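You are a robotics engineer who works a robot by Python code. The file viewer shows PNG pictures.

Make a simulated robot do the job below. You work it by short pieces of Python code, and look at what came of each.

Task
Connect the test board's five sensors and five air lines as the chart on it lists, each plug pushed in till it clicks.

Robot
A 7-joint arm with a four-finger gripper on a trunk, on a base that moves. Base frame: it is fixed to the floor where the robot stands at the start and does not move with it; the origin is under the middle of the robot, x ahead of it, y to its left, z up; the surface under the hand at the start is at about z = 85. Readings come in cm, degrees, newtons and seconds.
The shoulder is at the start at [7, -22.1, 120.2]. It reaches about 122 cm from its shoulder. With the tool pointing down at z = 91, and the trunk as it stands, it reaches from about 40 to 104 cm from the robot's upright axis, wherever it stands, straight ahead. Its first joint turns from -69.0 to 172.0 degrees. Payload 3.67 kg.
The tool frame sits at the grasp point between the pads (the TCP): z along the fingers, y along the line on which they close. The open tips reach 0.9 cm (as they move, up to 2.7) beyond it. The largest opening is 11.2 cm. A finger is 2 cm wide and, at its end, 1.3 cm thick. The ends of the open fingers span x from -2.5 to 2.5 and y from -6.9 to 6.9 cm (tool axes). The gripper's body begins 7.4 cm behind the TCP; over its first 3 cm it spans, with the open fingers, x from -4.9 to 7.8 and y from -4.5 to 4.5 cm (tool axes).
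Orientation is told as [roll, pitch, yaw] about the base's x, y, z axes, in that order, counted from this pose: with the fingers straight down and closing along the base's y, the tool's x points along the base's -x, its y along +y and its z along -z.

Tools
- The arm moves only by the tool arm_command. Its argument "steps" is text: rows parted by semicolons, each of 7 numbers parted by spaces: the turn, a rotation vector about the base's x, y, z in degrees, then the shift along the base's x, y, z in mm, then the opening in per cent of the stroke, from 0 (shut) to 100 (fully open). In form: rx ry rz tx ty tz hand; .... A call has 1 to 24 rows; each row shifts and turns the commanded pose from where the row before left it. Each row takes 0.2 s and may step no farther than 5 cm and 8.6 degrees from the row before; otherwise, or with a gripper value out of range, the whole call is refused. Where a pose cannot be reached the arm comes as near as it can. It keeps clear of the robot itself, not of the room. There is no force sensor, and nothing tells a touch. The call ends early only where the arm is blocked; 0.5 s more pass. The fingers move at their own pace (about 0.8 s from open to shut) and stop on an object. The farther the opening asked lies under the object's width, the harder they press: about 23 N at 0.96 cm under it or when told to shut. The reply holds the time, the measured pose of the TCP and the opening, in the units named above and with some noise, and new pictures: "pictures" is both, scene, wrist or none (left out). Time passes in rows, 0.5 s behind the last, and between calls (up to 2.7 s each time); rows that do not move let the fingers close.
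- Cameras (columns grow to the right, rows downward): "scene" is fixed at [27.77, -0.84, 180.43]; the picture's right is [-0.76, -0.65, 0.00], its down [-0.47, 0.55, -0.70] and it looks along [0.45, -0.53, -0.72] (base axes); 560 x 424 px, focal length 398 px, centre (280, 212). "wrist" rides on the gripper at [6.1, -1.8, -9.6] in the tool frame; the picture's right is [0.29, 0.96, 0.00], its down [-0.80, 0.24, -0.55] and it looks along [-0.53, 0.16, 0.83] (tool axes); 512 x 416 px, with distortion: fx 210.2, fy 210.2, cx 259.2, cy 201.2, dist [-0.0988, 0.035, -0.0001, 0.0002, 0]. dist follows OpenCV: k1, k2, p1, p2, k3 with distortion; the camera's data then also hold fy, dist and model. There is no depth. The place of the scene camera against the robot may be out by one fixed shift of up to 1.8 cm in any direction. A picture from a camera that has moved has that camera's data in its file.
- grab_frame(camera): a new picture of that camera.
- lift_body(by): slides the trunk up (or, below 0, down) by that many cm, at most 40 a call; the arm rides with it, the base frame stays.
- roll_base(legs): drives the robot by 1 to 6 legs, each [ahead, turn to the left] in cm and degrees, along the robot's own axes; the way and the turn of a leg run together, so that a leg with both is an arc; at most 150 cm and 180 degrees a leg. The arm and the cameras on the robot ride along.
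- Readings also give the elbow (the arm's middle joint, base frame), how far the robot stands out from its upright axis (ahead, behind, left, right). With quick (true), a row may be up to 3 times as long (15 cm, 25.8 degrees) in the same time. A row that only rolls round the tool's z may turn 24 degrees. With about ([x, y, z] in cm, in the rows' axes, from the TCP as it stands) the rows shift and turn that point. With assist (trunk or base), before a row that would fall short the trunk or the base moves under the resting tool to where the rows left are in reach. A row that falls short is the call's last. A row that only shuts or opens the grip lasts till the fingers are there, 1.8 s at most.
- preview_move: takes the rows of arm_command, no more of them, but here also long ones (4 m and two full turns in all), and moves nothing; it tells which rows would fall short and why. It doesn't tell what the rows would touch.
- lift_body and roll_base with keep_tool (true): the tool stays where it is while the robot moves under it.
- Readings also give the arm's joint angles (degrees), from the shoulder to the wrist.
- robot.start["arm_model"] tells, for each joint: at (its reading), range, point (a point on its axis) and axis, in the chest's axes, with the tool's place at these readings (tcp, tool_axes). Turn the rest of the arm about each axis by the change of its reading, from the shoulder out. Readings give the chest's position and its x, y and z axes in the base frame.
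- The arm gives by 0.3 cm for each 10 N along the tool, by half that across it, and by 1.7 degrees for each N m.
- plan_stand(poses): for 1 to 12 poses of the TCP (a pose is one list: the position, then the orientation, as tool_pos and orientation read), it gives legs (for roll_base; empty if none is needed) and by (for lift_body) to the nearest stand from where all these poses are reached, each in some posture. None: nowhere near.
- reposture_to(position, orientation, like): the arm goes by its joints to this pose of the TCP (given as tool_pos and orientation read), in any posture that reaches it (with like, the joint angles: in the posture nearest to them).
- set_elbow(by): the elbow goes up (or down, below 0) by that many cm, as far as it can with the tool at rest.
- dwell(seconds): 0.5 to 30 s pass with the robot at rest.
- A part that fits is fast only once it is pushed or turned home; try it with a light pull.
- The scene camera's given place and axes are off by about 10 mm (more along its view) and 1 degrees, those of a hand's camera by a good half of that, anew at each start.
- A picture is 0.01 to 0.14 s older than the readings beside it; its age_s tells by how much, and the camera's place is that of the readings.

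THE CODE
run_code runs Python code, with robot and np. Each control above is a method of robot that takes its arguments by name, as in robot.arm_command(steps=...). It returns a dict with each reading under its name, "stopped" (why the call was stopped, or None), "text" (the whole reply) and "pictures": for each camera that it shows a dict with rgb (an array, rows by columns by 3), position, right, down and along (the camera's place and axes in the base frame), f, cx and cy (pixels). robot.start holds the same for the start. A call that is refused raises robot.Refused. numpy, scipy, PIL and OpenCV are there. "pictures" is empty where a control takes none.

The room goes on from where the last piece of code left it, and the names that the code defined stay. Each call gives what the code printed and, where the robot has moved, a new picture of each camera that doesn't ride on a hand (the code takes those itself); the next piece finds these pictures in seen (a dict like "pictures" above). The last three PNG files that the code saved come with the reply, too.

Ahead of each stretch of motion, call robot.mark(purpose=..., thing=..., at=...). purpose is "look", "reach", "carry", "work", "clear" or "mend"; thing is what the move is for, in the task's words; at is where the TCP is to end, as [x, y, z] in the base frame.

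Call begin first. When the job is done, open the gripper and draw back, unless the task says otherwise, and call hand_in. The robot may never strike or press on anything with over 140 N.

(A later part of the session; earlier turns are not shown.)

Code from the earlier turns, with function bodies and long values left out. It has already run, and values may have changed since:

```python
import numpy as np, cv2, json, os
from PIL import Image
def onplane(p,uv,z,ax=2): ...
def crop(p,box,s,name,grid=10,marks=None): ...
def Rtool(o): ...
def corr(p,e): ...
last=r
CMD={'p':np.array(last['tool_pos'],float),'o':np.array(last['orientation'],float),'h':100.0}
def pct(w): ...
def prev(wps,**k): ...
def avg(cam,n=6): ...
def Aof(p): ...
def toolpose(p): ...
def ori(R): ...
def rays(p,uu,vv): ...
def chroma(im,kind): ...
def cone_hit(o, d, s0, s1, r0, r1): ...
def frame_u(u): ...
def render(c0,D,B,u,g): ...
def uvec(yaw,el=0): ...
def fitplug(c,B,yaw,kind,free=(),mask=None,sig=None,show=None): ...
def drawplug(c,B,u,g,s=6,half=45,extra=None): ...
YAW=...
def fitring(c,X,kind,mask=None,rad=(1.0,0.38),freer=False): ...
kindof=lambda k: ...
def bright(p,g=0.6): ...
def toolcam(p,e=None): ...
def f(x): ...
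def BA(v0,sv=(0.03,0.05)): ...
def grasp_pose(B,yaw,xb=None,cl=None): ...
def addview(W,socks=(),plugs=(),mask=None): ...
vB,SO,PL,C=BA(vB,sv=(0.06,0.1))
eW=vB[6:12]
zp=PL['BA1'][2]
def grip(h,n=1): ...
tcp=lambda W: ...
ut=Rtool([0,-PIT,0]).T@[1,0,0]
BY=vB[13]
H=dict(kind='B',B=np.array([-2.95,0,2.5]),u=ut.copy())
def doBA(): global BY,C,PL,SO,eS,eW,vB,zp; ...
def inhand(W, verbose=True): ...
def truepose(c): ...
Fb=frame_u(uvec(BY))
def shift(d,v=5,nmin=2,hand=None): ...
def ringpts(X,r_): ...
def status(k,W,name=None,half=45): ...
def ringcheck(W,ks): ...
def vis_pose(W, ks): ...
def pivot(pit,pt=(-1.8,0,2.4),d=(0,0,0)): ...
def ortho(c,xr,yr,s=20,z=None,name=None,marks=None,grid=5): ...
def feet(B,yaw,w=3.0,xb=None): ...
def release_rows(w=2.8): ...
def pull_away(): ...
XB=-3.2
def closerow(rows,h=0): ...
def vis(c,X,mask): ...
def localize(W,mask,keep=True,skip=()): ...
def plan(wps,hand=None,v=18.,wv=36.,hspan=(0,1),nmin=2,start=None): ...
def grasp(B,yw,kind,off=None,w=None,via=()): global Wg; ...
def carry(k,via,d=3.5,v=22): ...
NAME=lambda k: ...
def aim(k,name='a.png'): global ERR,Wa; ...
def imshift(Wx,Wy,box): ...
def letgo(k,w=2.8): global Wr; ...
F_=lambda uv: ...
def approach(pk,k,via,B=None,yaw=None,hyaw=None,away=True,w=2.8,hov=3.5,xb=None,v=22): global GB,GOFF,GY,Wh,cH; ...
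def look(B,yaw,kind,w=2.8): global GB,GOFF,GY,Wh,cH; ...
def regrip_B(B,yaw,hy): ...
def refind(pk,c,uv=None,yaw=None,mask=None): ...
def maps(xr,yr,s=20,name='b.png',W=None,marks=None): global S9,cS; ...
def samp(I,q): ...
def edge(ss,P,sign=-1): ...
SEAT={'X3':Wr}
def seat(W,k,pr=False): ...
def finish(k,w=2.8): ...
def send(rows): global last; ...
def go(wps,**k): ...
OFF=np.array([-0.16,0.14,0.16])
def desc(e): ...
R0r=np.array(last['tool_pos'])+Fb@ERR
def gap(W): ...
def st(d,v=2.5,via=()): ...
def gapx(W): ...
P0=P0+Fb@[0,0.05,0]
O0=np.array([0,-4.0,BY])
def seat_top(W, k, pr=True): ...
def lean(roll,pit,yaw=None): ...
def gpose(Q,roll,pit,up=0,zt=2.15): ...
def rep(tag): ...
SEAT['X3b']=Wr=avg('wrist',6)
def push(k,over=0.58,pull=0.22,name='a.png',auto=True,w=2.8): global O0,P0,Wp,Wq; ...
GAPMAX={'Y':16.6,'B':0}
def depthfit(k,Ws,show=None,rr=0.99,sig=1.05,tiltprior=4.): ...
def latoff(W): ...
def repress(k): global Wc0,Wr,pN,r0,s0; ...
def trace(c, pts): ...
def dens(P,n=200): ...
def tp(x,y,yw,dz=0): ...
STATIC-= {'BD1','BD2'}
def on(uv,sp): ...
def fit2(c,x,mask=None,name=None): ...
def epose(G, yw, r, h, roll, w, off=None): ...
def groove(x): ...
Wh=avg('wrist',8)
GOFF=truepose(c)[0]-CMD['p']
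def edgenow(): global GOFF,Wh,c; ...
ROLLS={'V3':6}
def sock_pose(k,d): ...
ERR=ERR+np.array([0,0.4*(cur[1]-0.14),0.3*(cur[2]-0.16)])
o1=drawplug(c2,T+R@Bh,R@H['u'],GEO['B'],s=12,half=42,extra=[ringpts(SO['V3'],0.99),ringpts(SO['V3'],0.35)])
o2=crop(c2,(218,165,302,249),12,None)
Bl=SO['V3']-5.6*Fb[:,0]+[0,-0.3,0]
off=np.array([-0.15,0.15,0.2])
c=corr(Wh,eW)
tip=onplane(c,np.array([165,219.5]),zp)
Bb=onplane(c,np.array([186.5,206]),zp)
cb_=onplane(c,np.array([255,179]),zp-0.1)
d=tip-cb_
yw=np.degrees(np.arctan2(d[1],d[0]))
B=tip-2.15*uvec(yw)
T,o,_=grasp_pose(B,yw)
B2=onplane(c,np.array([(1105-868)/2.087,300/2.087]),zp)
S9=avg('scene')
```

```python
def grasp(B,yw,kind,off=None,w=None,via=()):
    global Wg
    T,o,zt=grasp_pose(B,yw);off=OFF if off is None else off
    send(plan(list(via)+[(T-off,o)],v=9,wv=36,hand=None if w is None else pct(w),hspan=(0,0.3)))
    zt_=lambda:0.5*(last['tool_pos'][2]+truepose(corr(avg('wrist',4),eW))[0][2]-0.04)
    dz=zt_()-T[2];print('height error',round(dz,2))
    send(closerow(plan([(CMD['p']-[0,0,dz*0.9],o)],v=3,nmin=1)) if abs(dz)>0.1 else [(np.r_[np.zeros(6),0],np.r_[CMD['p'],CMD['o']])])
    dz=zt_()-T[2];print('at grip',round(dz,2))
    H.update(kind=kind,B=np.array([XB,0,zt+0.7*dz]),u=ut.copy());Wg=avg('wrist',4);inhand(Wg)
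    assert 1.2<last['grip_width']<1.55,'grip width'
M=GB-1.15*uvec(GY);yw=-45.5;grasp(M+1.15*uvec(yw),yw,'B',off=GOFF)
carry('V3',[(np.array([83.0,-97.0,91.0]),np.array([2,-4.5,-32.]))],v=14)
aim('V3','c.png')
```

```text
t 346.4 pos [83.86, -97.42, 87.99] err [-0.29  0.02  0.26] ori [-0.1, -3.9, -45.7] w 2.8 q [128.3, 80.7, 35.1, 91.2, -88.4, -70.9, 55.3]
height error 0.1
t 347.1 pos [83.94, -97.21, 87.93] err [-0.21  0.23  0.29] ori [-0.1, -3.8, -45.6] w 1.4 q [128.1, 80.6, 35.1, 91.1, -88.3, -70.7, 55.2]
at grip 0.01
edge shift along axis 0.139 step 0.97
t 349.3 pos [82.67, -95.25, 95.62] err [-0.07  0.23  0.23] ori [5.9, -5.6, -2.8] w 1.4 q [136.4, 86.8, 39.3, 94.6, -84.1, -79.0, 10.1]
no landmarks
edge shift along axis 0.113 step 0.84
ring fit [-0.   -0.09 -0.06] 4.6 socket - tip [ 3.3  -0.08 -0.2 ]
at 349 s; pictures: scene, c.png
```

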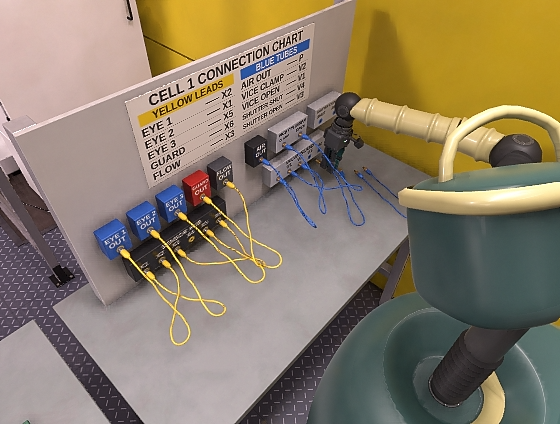

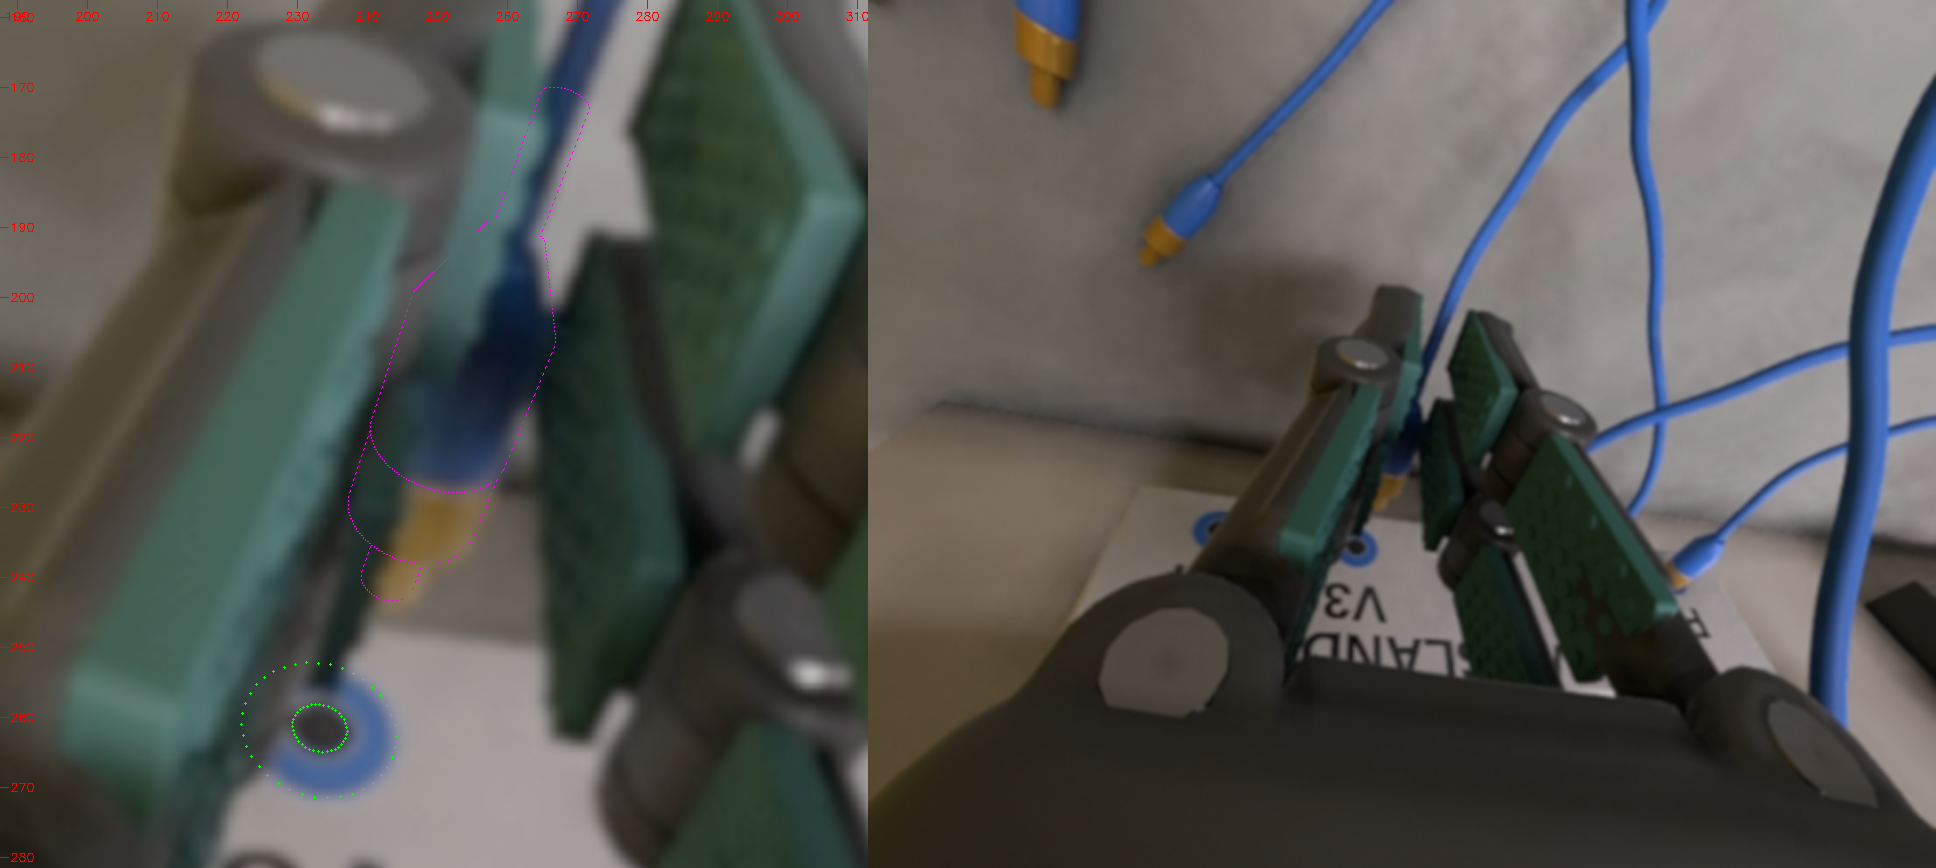

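```python
def push(k,over=0.58,pull=0.22,name='a.png',auto=True,w=2.8,entered=False):
    global Wp,Wq,P0,O0,We,R0r,CMD0
    lp=1.08 if kindof(k)=='B' else 1.0;s0=inhand(Wa,False)
    if not entered:
        robot.mark(purpose='work',thing=NAME(k),at=sock_pose(k,-1.1)[0].round(1).tolist())
        CMD0=CMD['p'].copy();O0=CMD['o'].copy();R0r=np.array(last['tool_pos']);P0=CMD0+Fb@(ERR+[0,-0.04,0])
        send(plan([(P0-Fb@[ERR[0]*0.5,0,0],O0),(P0+Fb@[0.42,0,0],O0)],v=6));We=avg('wrist',6);ge=gapx(We)
        print('entry: depth',round((Fb.T@(np.array(last['tool_pos'])-R0r))[0]-ERR[0],2),'gap',ge,'slid',round(inhand(We,False)-s0,2))
        if ge>22.6:
            crop(bright(We,0.6),(215,185,295,275),10,name);print('NOT ENTERED');return False
    o=O0;send(plan([(P0+Fb@[lp+over,0,0],o+[0,-0.6,0])],v=4));Wp=avg('wrist',6);r1=np.array(last['tool_pos']);s1=inhand(Wp,False);depth=(Fb.T@(r1-R0r))[0]-ERR[0]+s1-s0
    lag=(Fb.T@((CMD['p']-CMD0)-(r1-R0r)));gp=gapx(Wp);print('pin depth',round(depth,2),'lag',lag.round(2),'slid',round(s1-s0,2),'gap',gp)
    ok=depth>lp-0.25 and gp<GAPMAX[kindof(k)];Wq=Wp;ims=[]
    if ok:
        send(plan([(CMD['p']-Fb[:,0]*(0.5*(float(np.clip(lag[0],0.3,0.55))+0.52)+pull),o+[0,0.25,0])],v=2.5));Wq=avg('wrist',6);r2=np.array(last['tool_pos']);s2=inhand(Wq,False);d=imshift(Wp,Wq,(240,246,263,272))
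        print('under pull: hand moved',(Fb.T@(r2-r1)).round(2),'plug slid',round(s2-s1,2),'face moved px',d,'gap',gapx(Wq));ok=abs(d[1])<0.55 and abs(s2-s1)<0.06
        if ok and auto: ims=[letgo(k,w)];print('on release face moved px',imshift(Wq,Wr,(243,246,263,272)))
    Image.fromarray(np.hstack([crop(bright(W,0.6),(215,175,295,285),6,None) for W in(We,Wp,Wq)]+[cv2.resize(i,(480,660)) for i in ims])).save(name);print('HOLDS' if ok else 'NOT SURE');return ok
if push('V3'): SEAT['V3']=Wr;seat(Wr,'V3')
maps((48,95),(-120,-75),s=17)
```

```text
t 350.8 pos [86.33, -95.38, 95.48] err [-0.13  0.35  0.3 ] ori [5.7, -5.4, -2.9] w 1.4 q [133.2, 80.5, 37.6, 89.2, -79.0, -74.4, 8.2]
entry: depth 0.36 gap 21.29 slid 0.02
t 351.9 pos [87.22, -95.55, 95.34] err [-0.47  0.23  0.16] ori [5.8, -5.1, -2.8] w 1.4 q [131.7, 78.6, 37.3, 87.0, -76.9, -73.2, 6.8]
pin depth 1.1 lag [0.4  0.01 0.08] slid -0.16 gap 15.77
NOT SURE
at 352 s; pictures: scene, a.png, b.png
```

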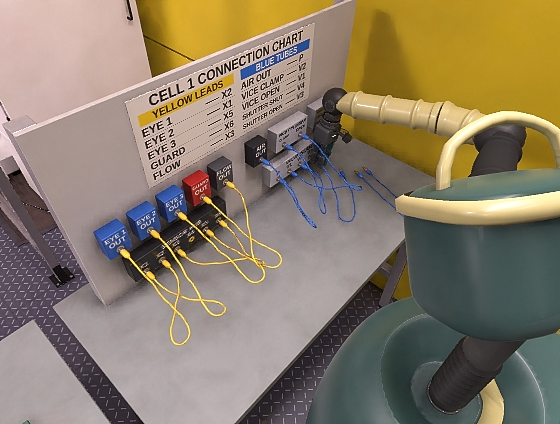

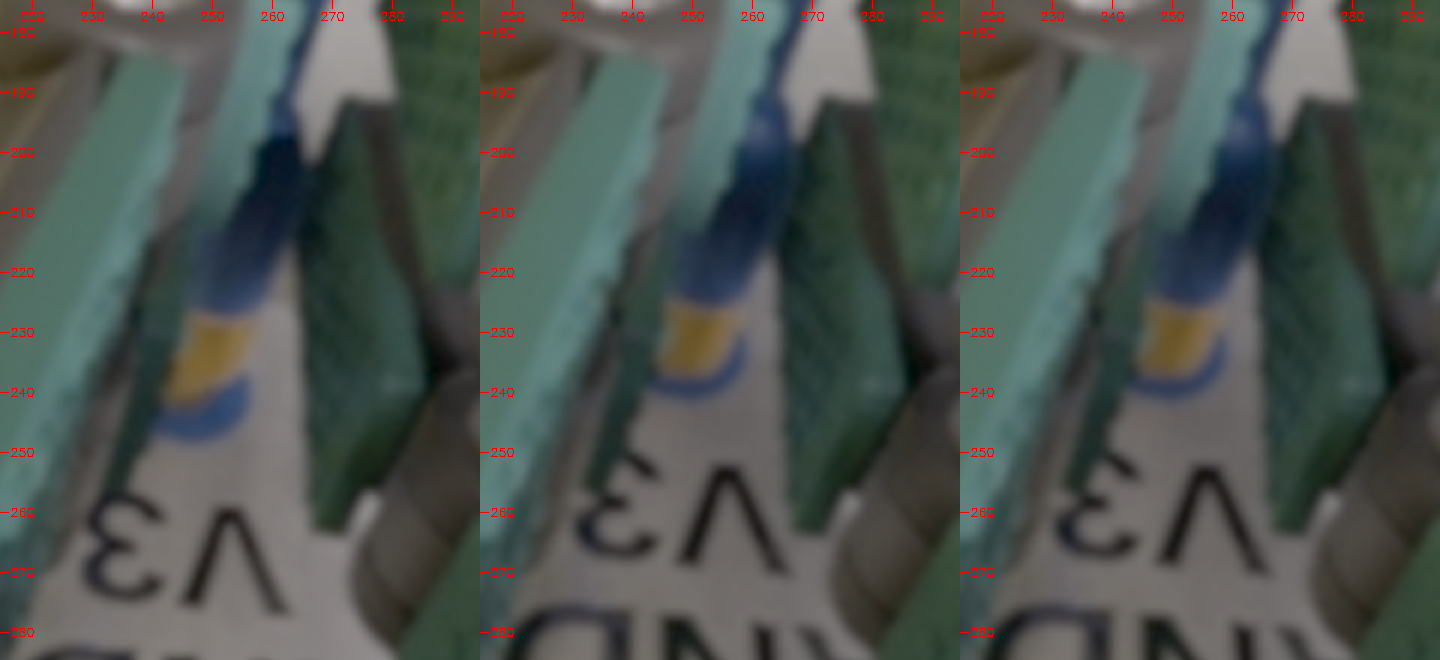

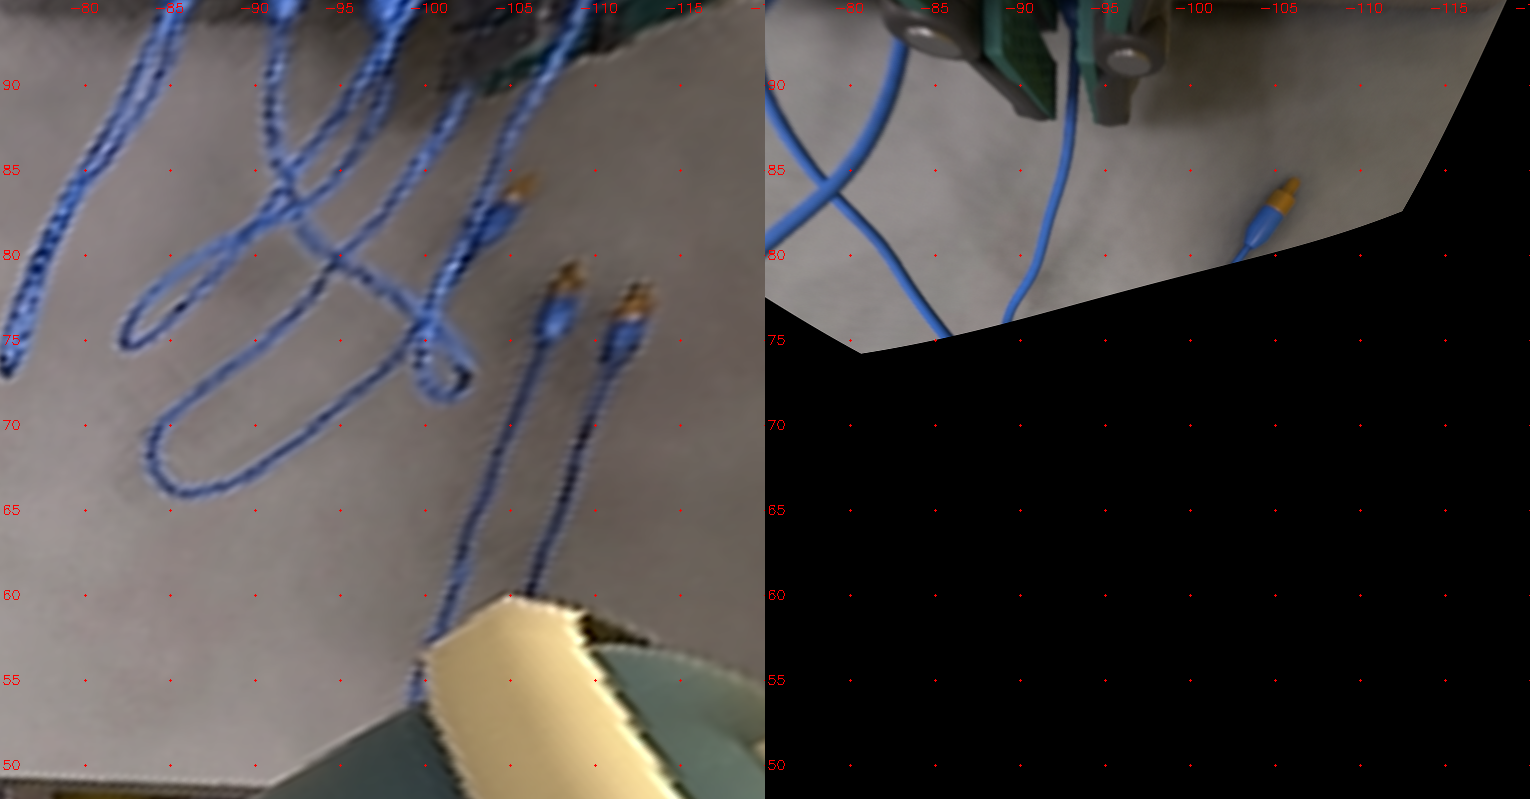

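```python
r1=np.array(last['tool_pos']);s1=inhand(Wp,False)
send(plan([(CMD['p']-Fb[:,0]*0.66,O0+[0,0.25,0])],v=2.5));Wq=avg('wrist',6);d=imshift(Wp,Wq,(240,246,263,272));print('face px',d,'gap',gapx(Wq),'slid',inhand(Wq,False)-s1)
if abs(d[1])<0.6:
    o=letgo('V3');SEAT['V3']=Wr;seat(Wr,'V3');seat_top(Wr,'V3')
    for k in('V1','V2','CLAMP','VOPEN'): seat_top(SEAT[k],k)
    Image.fromarray(np.hstack([o]+[crop(bright(SEAT[k],0.6),(215,175,295,285),7,None) for k in('V1','V2')])).save('a.png')
```

```text
t 352.9 pos [87.21, -95.56, 95.3] err [0.18 0.19 0.12] ori [6.0, -5.5, -2.7] w 1.4 q [132.6, 79.5, 37.3, 88.0, -77.8, -73.4, 7.4]
face px [0.03 0.16] gap 15.9 slid -0.006681049330840537
t 354.5 pos [86.83, -95.64, 95.25] err [-0.2   0.11  0.07] ori [6.1, -5.0, -2.8] w 2.75 q [132.8, 79.5, 37.2, 88.0, -77.7, -74.1, 7.4]
spring back [-0.38 -0.09 -0.05]
V3 body edge from face 1.24 [1.21 1.21 1.24 1.24 1.24] ring inner edge 0.60 view slope 0.96
V3 body edge - ring 1.28 [1.19 1.24 1.26 1.29 1.3  1.31] tail - ring 3.34 slope 1.0
V1 body edge - ring 1.20 [1.13 1.16 1.19 1.23 1.22 1.22] tail - ring 3.23 slope 0.9
V2 body edge - ring 1.20 [1.12 1.18 1.2  1.23 1.23 1.2 ] tail - ring 3.37 slope 1.0
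CLAMP body edge - ring 1.22 [1.17 1.19 1.22 1.22 1.22 1.23] tail - ring 3.28 slope 1.0
VOPEN body edge - ring 1.15 [1.1  1.12 1.14 1.19 1.18 1.16] tail - ring 3.08 slope 1.0
at 355 s; pictures: scene, a.png
```

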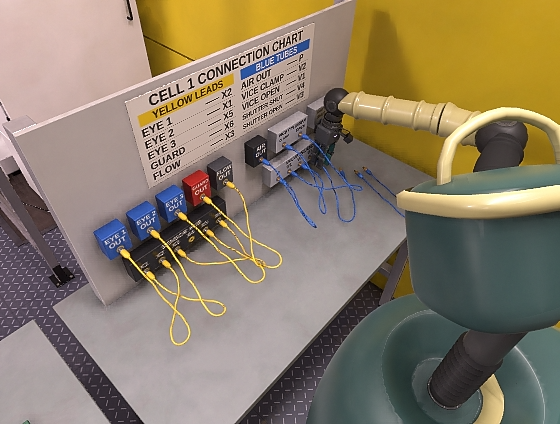

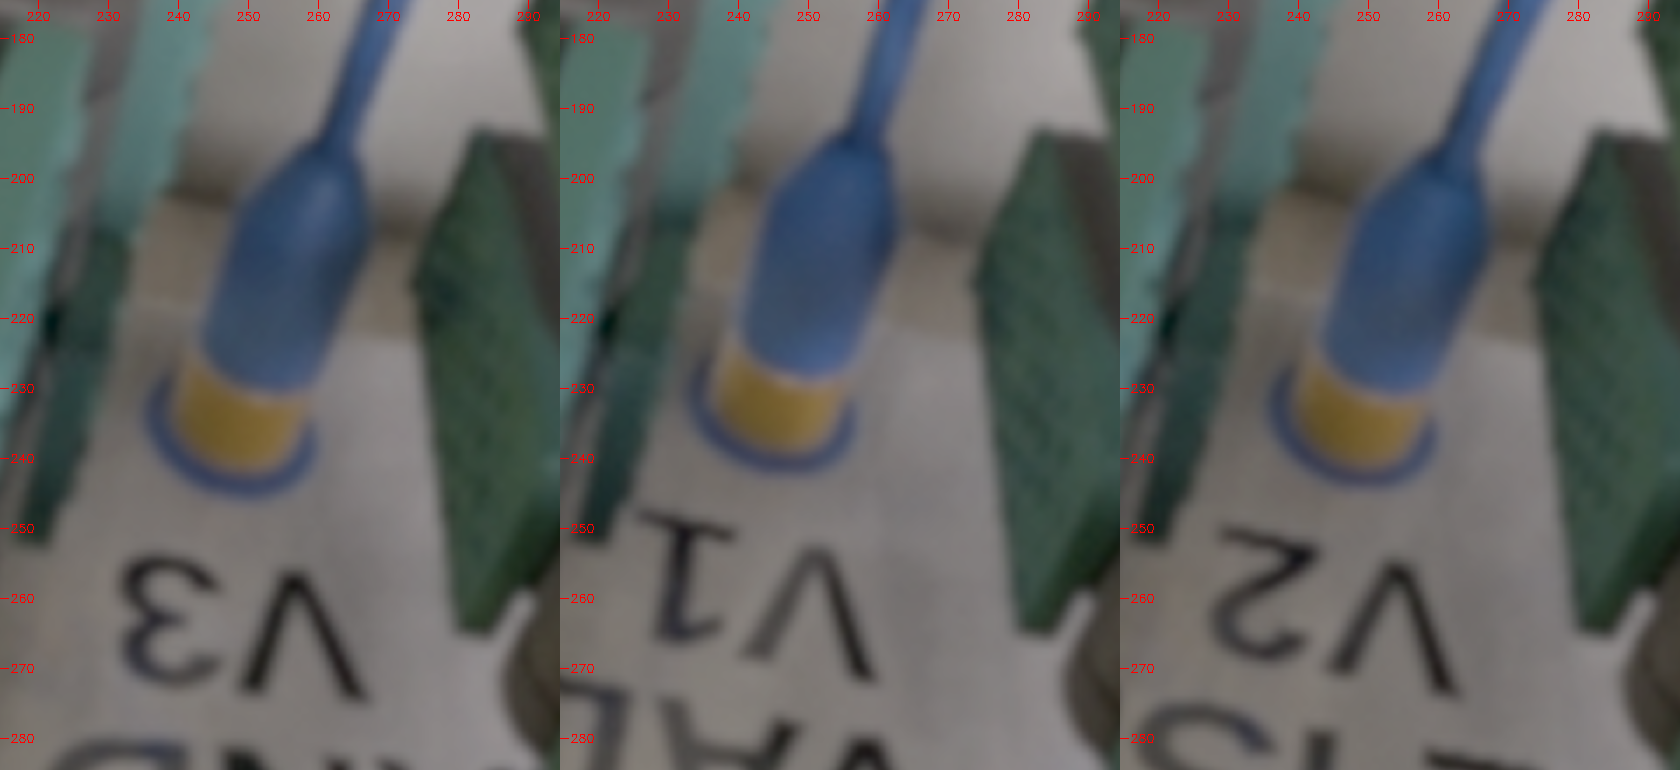

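```python
k='V3';oN=lean(6,7);Pg=CMD['p']+Rtool(CMD['o'])@np.array([-1.6,0,2.4]);T=Pg-Rtool(oN)@np.array([-1.6,0,2.4])+Fb@[0.25,0.08,-0.33]
robot.mark(purpose='work',thing=NAME(k),at=T.round(1).tolist())
send(closerow(plan([(T,oN)],v=3)))
H.update(kind='B',B=np.array([XB,0,2.2]),u=Rtool(oN).T@Fb[:,0])
Wc0=avg('wrist',8);r0=np.array(last['tool_pos']);s0=inhand(Wc0);pN=CMD['p'].copy()
send(plan([(pN+0.7*Fb[:,0],lean(6,7.7))],v=2.5));Wc1=rep('+0.7');mv=-imshift(Wc0,Wc1,(240,248,263,274))[1]/8.8
send(plan([(pN+(mv-0.22)*Fb[:,0],lean(6,6.75))],v=2.5));Wc2=rep('pull')
if gapx(Wc2)<gapx(Wc1)+0.45: letgo(k);SEAT[k+'b']=Wr;seat(Wr,k);seat_top(Wr,k)
Image.fromarray(np.hstack([crop(bright(V,0.6),(225,175,280,285),6,None) for V in(Wc0,Wc1,Wc2,Wr)])).save('a.png')
maps((48,95),(-120,-75),s=17)
```

```text
t 356.2 pos [86.91, -95.6, 94.99] err [-0.31  0.08  0.19] ori [6.0, -6.7, -3.4] w 1.4 q [132.7, 80.3, 37.1, 88.4, -78.3, -72.1, 7.7]
edge shift along axis 0.323 step 0.8
t 357.3 pos [87.4, -95.49, 94.92] err [-0.52  0.21  0.12] ori [5.9, -7.0, -3.0] w 1.36 q [129.7, 79.9, 39.5, 87.1, -78.0, -71.6, 6.5]
+0.7 hand moved [ 0.49  0.13 -0.07] slid -0.308 face px [-0.78 -3.95] gap 15.0 was 17.77
t 358.1 pos [87.45, -95.53, 94.92] err [0.   0.15 0.12] ori [6.3, -6.9, -2.9] w 1.36 q [129.9, 80.2, 39.5, 86.9, -77.5, -71.9, 5.9]
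pull hand moved [ 0.54  0.09 -0.07] slid -0.334 face px [-0.27 -4.14] gap 14.76 was 17.77
t 359.7 pos [87.3, -95.41, 95.01] err [-0.15  0.27  0.21] ori [6.0, -6.6, -2.9] w 2.84 q [131.0, 80.0, 39.5, 89.1, -79.2, -72.9, 8.7]
spring back [-0.15  0.11  0.09]
V3 body edge from face 1.12 [1.13 1.12 1.12 1.12 1.12] ring inner edge 0.65 view slope 0.91
V3 body edge - ring 1.16 [1.15 1.15 1.17 1.18 1.17 1.13] tail - ring 3.28 slope 0.9
at 360 s; pictures: scene, a.png, b.png
```

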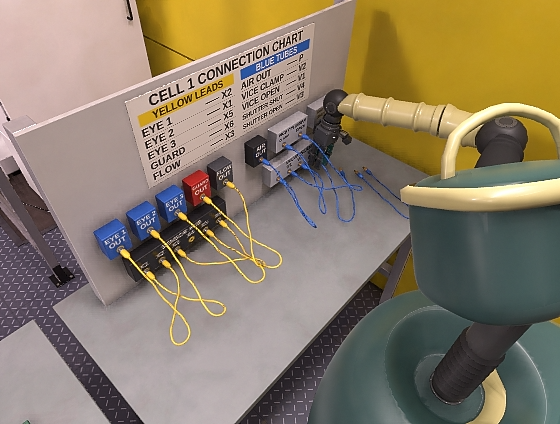

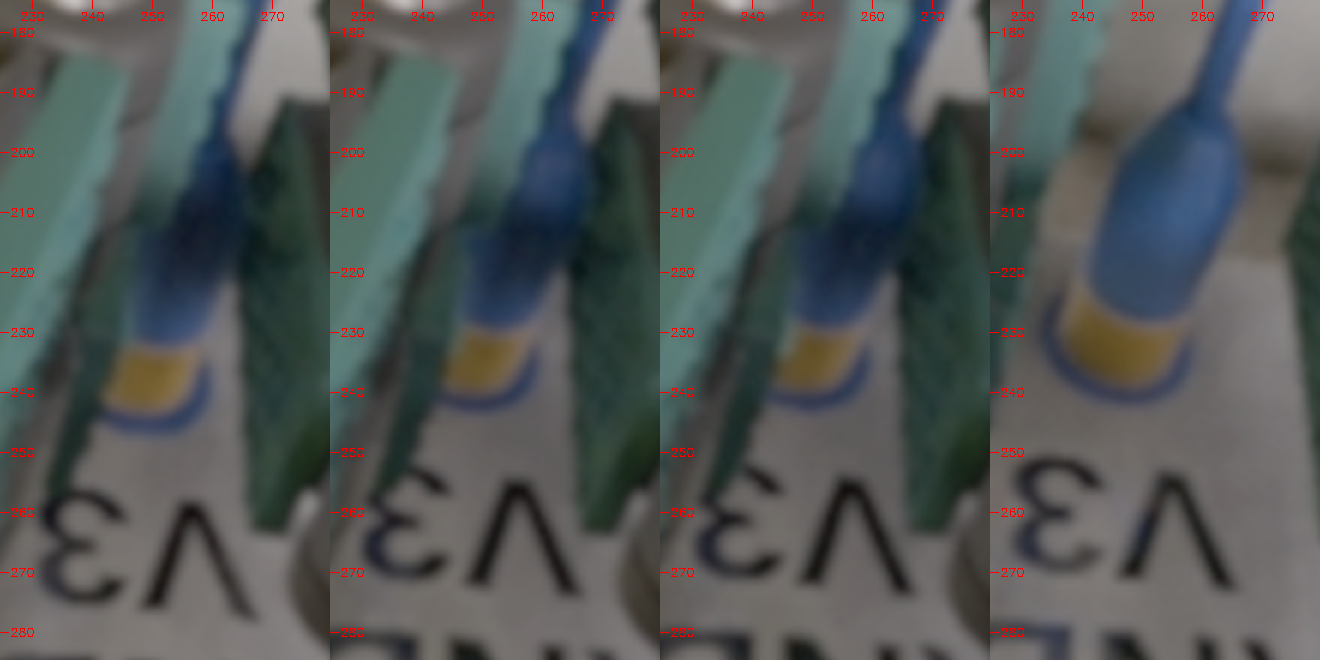

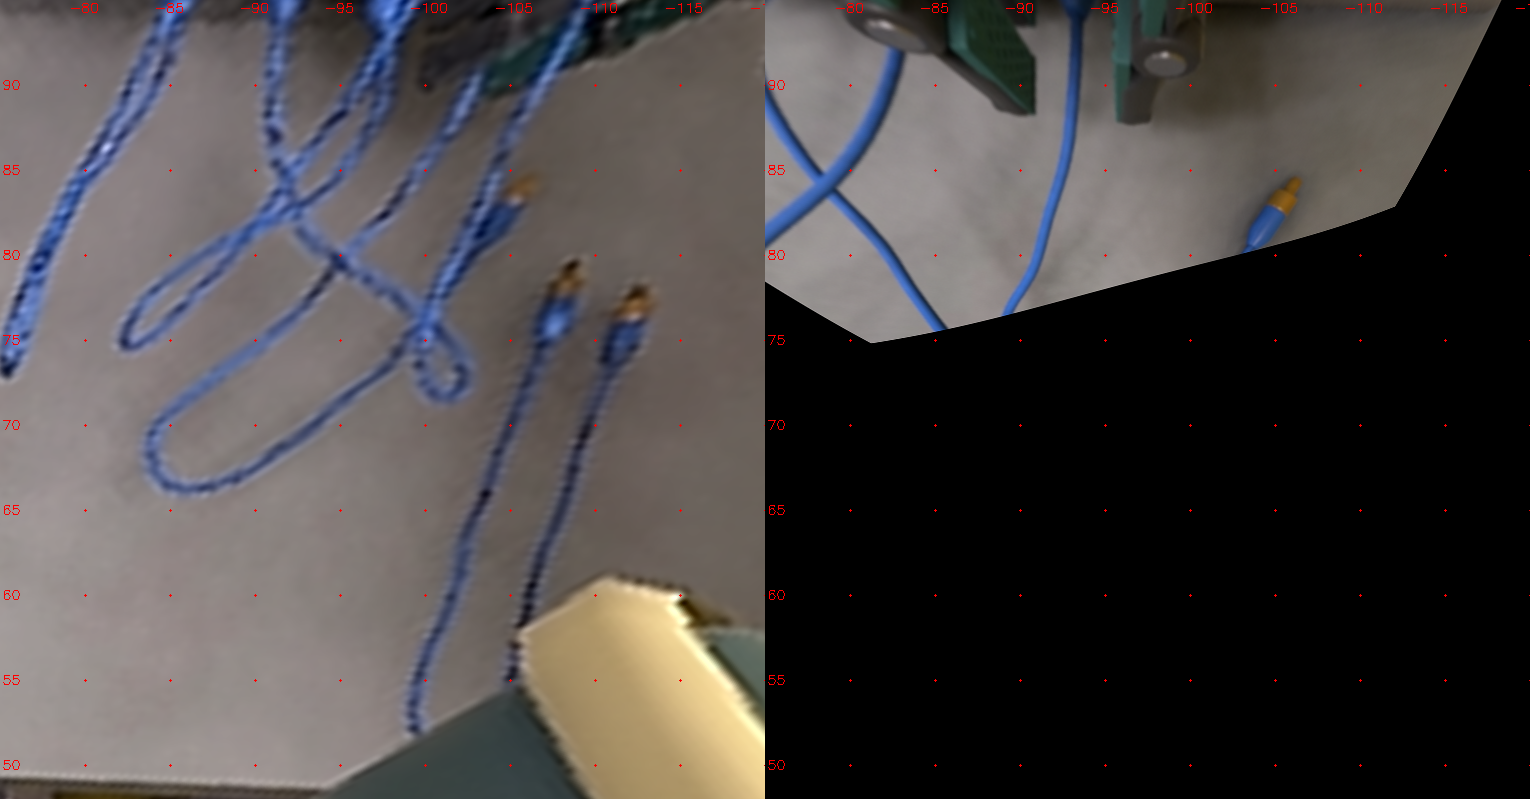

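```python
STATIC-={'BE2','BD2'}
approach('BE1','V4',[(np.array([79.5,-102.5,98.0]),np.array([2,-4.5,-12.]))],B=[76.96,-107.97],yaw=-20.3,v=20)
```

```text
t 362.7 pos [73.83, -106.72, 91.57] err [-0.13  0.22  0.34] ori [-0.3, -3.9, -20.7] w 2.84 q [138.3, 100.0, 44.1, 94.8, -100.3, -89.0, 20.0]
no landmarks
plug [  76.95 -107.91   85.61] moved [-0.01  0.06  0.  ] yaw -17.5 fit 0.129 GOFF [-0.16  0.17  0.25]
at 363 s; pictures: scene, b.png
```

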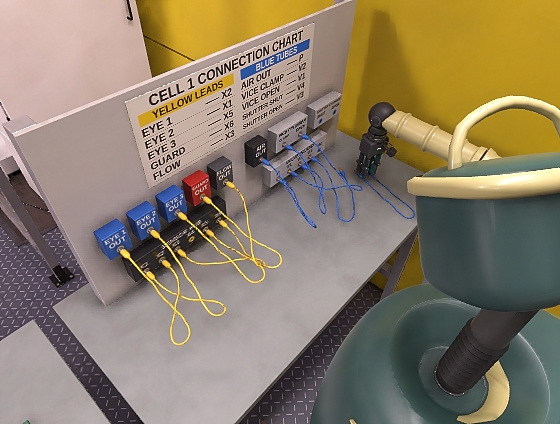

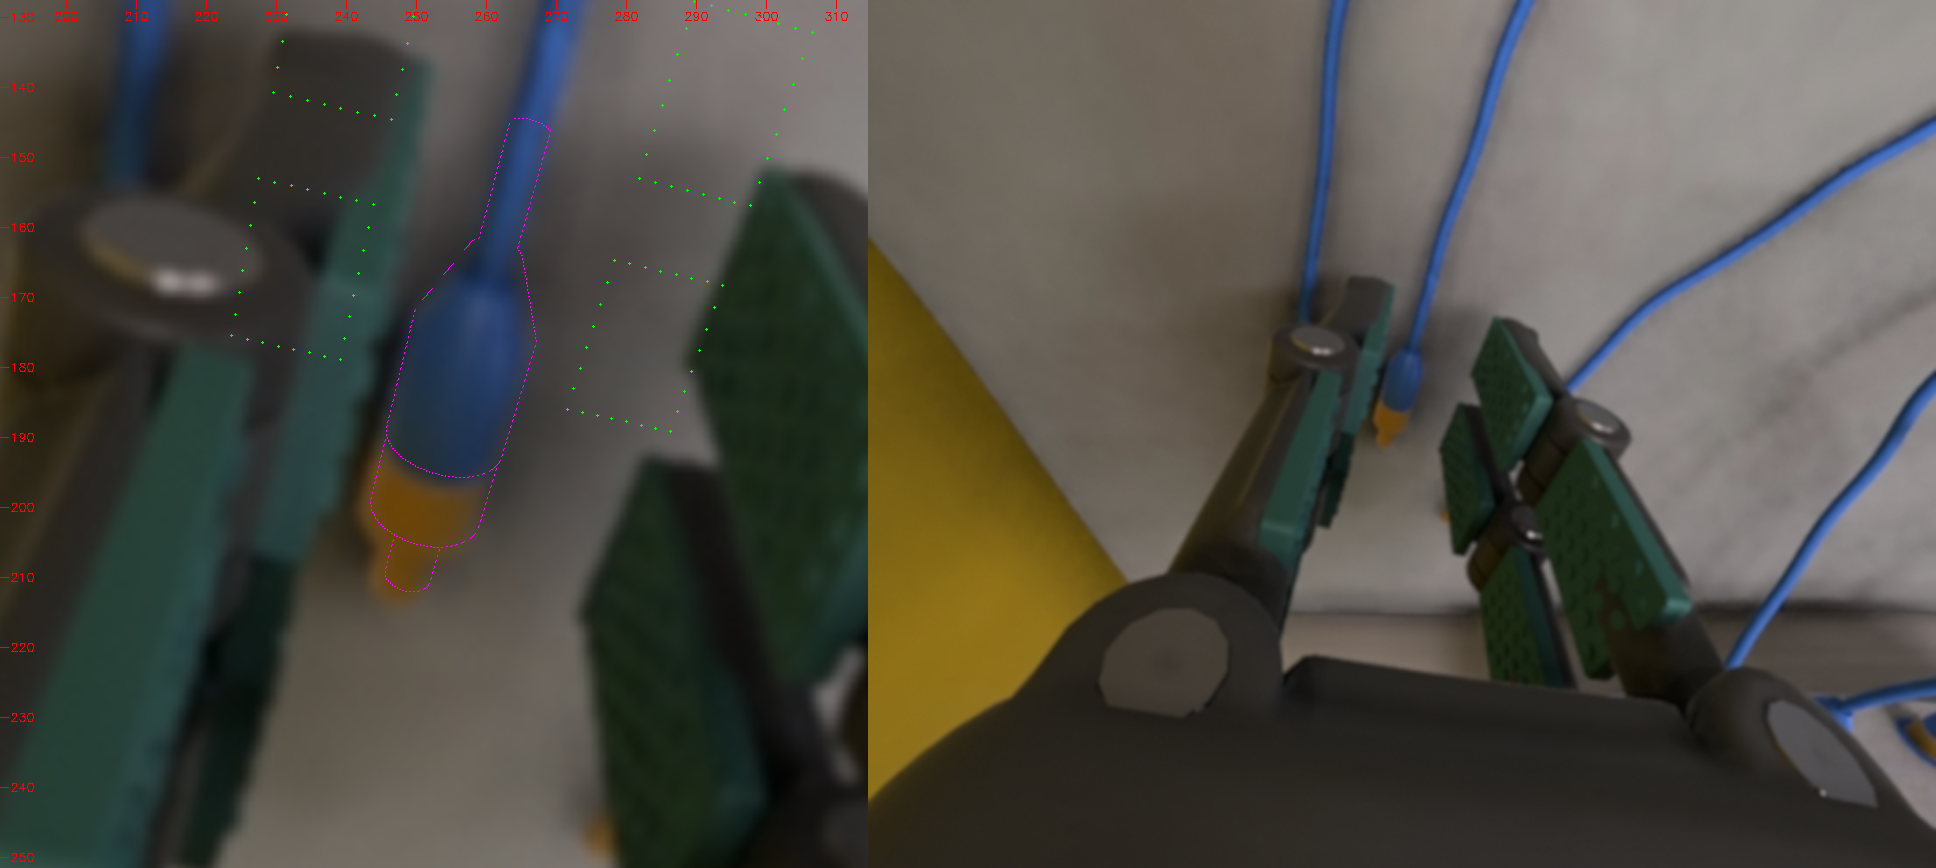

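```python
import inspect
print(GB,GY,GOFF,CMD)
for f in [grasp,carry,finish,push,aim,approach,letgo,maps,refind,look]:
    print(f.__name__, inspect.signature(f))
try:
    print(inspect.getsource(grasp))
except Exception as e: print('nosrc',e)
from PIL import Image
w=robot.grab_frame(camera='wrist')['pictures']['wrist']
s=robot.grab_frame(camera='scene')['pictures']['scene']
Image.fromarray(w['rgb']).resize((1024,832),Image.LANCZOS).save('a.png')
Image.fromarray(s['rgb']).resize((1400,1060),Image.LANCZOS).save('c.png')
print(PL,YAW)
print(SO)
print(ROLLS,NAME,SEAT)
```

```text
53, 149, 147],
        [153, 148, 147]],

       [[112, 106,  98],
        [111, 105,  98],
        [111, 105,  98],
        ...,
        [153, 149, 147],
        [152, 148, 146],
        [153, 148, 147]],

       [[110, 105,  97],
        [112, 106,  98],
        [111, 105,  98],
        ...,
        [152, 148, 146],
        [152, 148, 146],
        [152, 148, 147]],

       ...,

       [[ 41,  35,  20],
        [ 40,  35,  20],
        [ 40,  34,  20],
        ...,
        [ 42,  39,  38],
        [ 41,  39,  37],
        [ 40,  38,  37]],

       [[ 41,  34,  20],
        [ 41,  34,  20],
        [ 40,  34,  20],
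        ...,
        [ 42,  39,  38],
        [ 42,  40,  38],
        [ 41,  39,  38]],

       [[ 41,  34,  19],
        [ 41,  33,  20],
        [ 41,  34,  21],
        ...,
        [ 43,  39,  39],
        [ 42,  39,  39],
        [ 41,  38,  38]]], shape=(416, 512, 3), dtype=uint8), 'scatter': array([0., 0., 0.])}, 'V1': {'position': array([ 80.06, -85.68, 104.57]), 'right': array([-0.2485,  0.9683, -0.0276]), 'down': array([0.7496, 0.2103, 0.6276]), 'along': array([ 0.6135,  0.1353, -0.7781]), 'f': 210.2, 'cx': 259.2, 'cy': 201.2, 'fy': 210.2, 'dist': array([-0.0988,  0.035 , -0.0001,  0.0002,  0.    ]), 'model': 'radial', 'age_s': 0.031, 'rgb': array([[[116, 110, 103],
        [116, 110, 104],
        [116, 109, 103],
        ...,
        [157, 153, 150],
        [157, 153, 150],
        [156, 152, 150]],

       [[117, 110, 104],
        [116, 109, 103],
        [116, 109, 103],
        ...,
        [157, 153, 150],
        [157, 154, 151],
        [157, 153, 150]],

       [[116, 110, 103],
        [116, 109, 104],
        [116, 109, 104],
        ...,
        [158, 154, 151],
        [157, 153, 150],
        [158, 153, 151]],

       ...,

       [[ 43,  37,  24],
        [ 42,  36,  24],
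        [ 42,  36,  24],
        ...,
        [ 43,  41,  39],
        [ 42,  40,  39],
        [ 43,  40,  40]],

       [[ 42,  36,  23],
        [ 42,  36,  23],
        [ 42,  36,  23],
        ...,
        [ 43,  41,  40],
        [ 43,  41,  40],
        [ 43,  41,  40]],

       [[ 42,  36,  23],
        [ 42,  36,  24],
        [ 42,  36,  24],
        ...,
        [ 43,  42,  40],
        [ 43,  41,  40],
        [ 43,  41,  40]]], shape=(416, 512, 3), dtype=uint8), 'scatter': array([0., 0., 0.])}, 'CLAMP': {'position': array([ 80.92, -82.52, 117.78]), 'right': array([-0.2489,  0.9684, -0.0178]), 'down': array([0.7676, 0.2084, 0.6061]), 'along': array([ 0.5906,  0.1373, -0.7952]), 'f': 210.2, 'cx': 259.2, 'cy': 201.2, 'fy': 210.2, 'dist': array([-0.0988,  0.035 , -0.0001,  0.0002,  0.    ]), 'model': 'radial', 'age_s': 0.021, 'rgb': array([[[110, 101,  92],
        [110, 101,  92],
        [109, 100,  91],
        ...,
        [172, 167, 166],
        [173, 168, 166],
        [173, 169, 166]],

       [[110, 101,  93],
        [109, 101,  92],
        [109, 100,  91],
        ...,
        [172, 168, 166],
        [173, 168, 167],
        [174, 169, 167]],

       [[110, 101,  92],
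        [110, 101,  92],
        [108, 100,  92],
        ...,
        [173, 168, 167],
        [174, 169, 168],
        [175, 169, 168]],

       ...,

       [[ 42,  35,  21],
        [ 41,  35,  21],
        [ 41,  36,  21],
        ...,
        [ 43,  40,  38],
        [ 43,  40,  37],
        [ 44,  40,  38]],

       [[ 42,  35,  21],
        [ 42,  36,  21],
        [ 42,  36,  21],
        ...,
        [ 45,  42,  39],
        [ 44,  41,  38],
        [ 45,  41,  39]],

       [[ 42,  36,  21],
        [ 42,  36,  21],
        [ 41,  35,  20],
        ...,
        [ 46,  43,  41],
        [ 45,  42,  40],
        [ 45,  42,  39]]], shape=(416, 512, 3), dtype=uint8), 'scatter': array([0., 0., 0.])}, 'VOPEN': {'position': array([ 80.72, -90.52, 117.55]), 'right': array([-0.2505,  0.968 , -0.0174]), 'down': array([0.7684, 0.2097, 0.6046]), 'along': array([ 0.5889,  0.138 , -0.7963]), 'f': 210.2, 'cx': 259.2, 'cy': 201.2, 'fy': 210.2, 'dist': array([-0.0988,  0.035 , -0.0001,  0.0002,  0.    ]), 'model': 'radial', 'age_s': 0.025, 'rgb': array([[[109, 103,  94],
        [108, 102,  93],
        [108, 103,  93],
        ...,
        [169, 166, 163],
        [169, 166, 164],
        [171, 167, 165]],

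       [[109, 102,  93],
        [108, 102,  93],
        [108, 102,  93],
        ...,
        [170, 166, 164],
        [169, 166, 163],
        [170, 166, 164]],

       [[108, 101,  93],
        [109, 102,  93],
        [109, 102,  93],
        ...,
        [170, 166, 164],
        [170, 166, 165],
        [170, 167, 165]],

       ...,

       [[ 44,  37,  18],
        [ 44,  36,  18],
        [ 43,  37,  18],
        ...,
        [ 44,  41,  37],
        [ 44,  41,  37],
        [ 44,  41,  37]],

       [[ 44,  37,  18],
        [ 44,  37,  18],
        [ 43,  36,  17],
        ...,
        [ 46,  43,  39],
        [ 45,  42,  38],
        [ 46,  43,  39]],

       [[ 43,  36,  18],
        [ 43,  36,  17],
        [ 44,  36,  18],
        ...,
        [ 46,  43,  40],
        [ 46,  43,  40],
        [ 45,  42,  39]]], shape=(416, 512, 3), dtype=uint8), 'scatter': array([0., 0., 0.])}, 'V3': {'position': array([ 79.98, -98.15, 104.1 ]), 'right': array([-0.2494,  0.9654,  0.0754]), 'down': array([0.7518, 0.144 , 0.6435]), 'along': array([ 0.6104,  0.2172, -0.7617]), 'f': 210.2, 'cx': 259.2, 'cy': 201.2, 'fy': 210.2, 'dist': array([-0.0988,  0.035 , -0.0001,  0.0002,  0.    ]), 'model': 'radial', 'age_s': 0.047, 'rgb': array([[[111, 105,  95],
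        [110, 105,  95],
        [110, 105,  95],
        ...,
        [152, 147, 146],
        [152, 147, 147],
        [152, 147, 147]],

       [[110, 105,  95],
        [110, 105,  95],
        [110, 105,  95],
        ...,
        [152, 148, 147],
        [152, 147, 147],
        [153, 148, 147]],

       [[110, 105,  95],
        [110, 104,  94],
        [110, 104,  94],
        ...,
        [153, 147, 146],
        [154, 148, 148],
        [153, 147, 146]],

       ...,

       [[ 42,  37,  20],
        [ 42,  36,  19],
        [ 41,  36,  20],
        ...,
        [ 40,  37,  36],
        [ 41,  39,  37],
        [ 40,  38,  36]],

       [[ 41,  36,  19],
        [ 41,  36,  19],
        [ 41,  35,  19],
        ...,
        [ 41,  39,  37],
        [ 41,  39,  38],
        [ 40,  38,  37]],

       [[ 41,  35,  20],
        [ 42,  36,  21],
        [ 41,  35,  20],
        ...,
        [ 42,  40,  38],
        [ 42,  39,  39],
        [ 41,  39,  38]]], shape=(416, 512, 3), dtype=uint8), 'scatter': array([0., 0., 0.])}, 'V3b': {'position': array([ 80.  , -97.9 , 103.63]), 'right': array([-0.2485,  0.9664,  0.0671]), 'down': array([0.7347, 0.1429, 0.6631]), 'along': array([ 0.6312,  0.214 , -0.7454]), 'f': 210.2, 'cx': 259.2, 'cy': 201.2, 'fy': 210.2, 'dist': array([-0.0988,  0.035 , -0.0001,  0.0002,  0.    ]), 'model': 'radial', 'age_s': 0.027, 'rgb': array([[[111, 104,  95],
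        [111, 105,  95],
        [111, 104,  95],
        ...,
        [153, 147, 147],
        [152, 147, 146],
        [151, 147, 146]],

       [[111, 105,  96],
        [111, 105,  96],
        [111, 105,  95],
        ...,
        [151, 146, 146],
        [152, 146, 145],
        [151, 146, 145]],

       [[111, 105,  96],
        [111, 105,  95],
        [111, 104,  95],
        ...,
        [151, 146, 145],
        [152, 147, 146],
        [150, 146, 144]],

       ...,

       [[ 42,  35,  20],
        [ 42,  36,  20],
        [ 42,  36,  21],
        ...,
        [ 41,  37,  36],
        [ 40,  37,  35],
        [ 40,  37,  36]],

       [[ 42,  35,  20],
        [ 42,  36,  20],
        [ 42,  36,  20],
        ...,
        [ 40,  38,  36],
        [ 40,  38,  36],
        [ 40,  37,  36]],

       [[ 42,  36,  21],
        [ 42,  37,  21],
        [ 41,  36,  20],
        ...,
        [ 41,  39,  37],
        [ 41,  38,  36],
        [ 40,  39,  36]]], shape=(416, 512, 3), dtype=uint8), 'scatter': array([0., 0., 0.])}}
at 363 s; pictures: a.png, c.png
```

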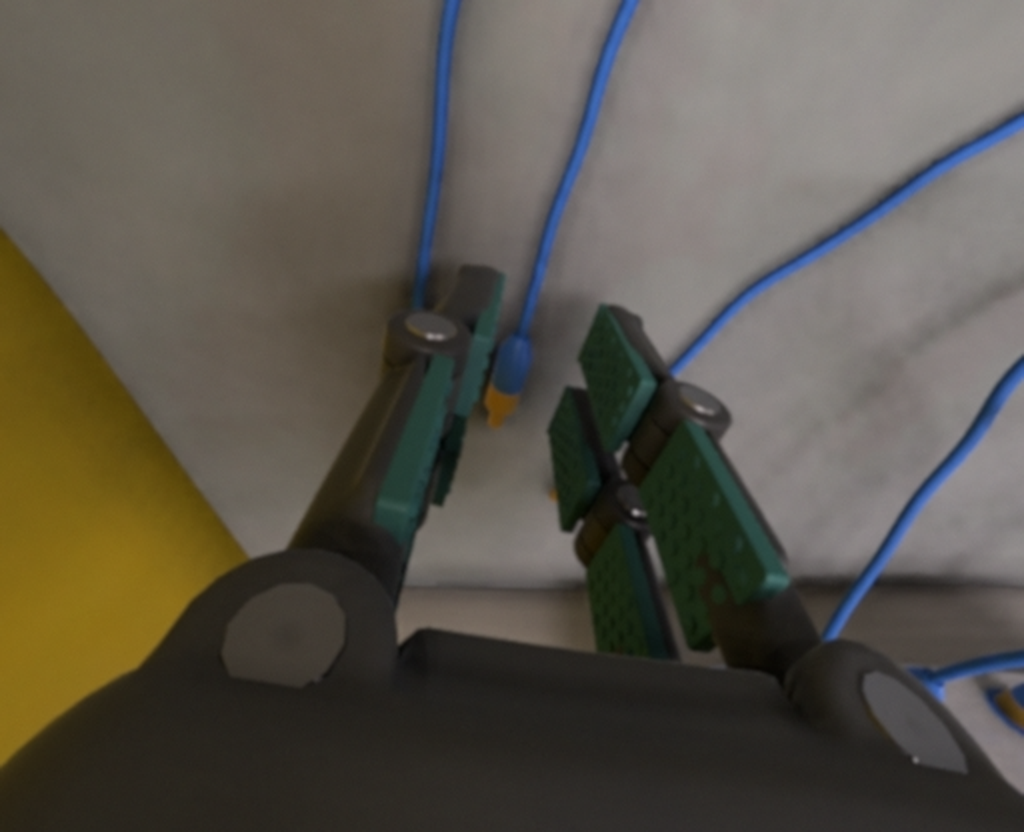

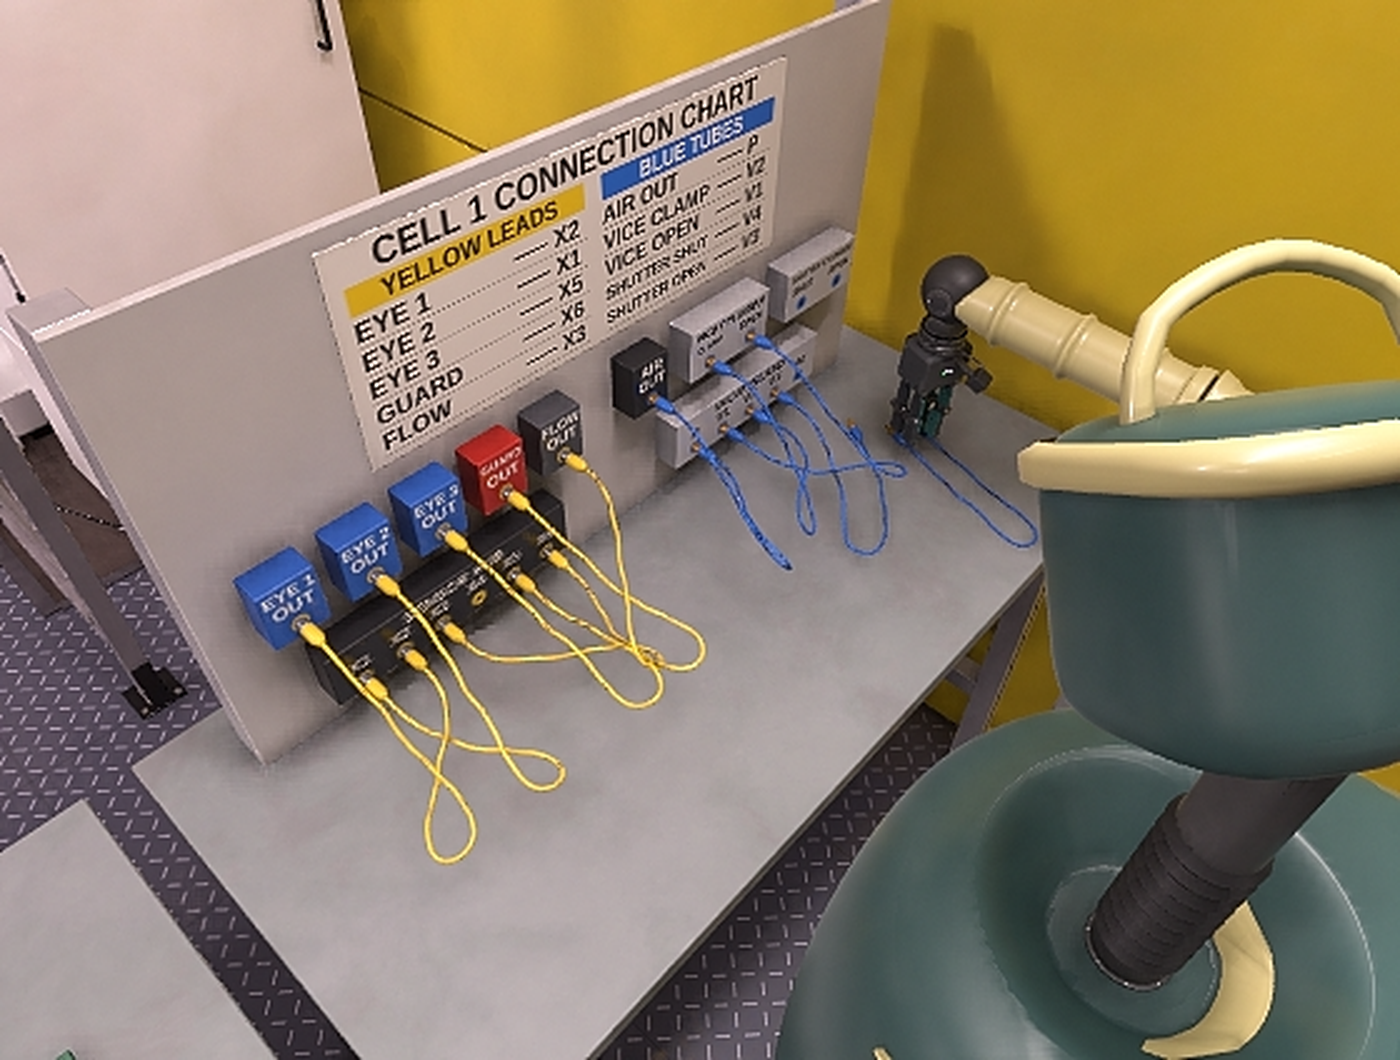

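```python
maps((55,95),(-122,-82),s=22)
```

```text
at 363 s; pictures: b.png
```

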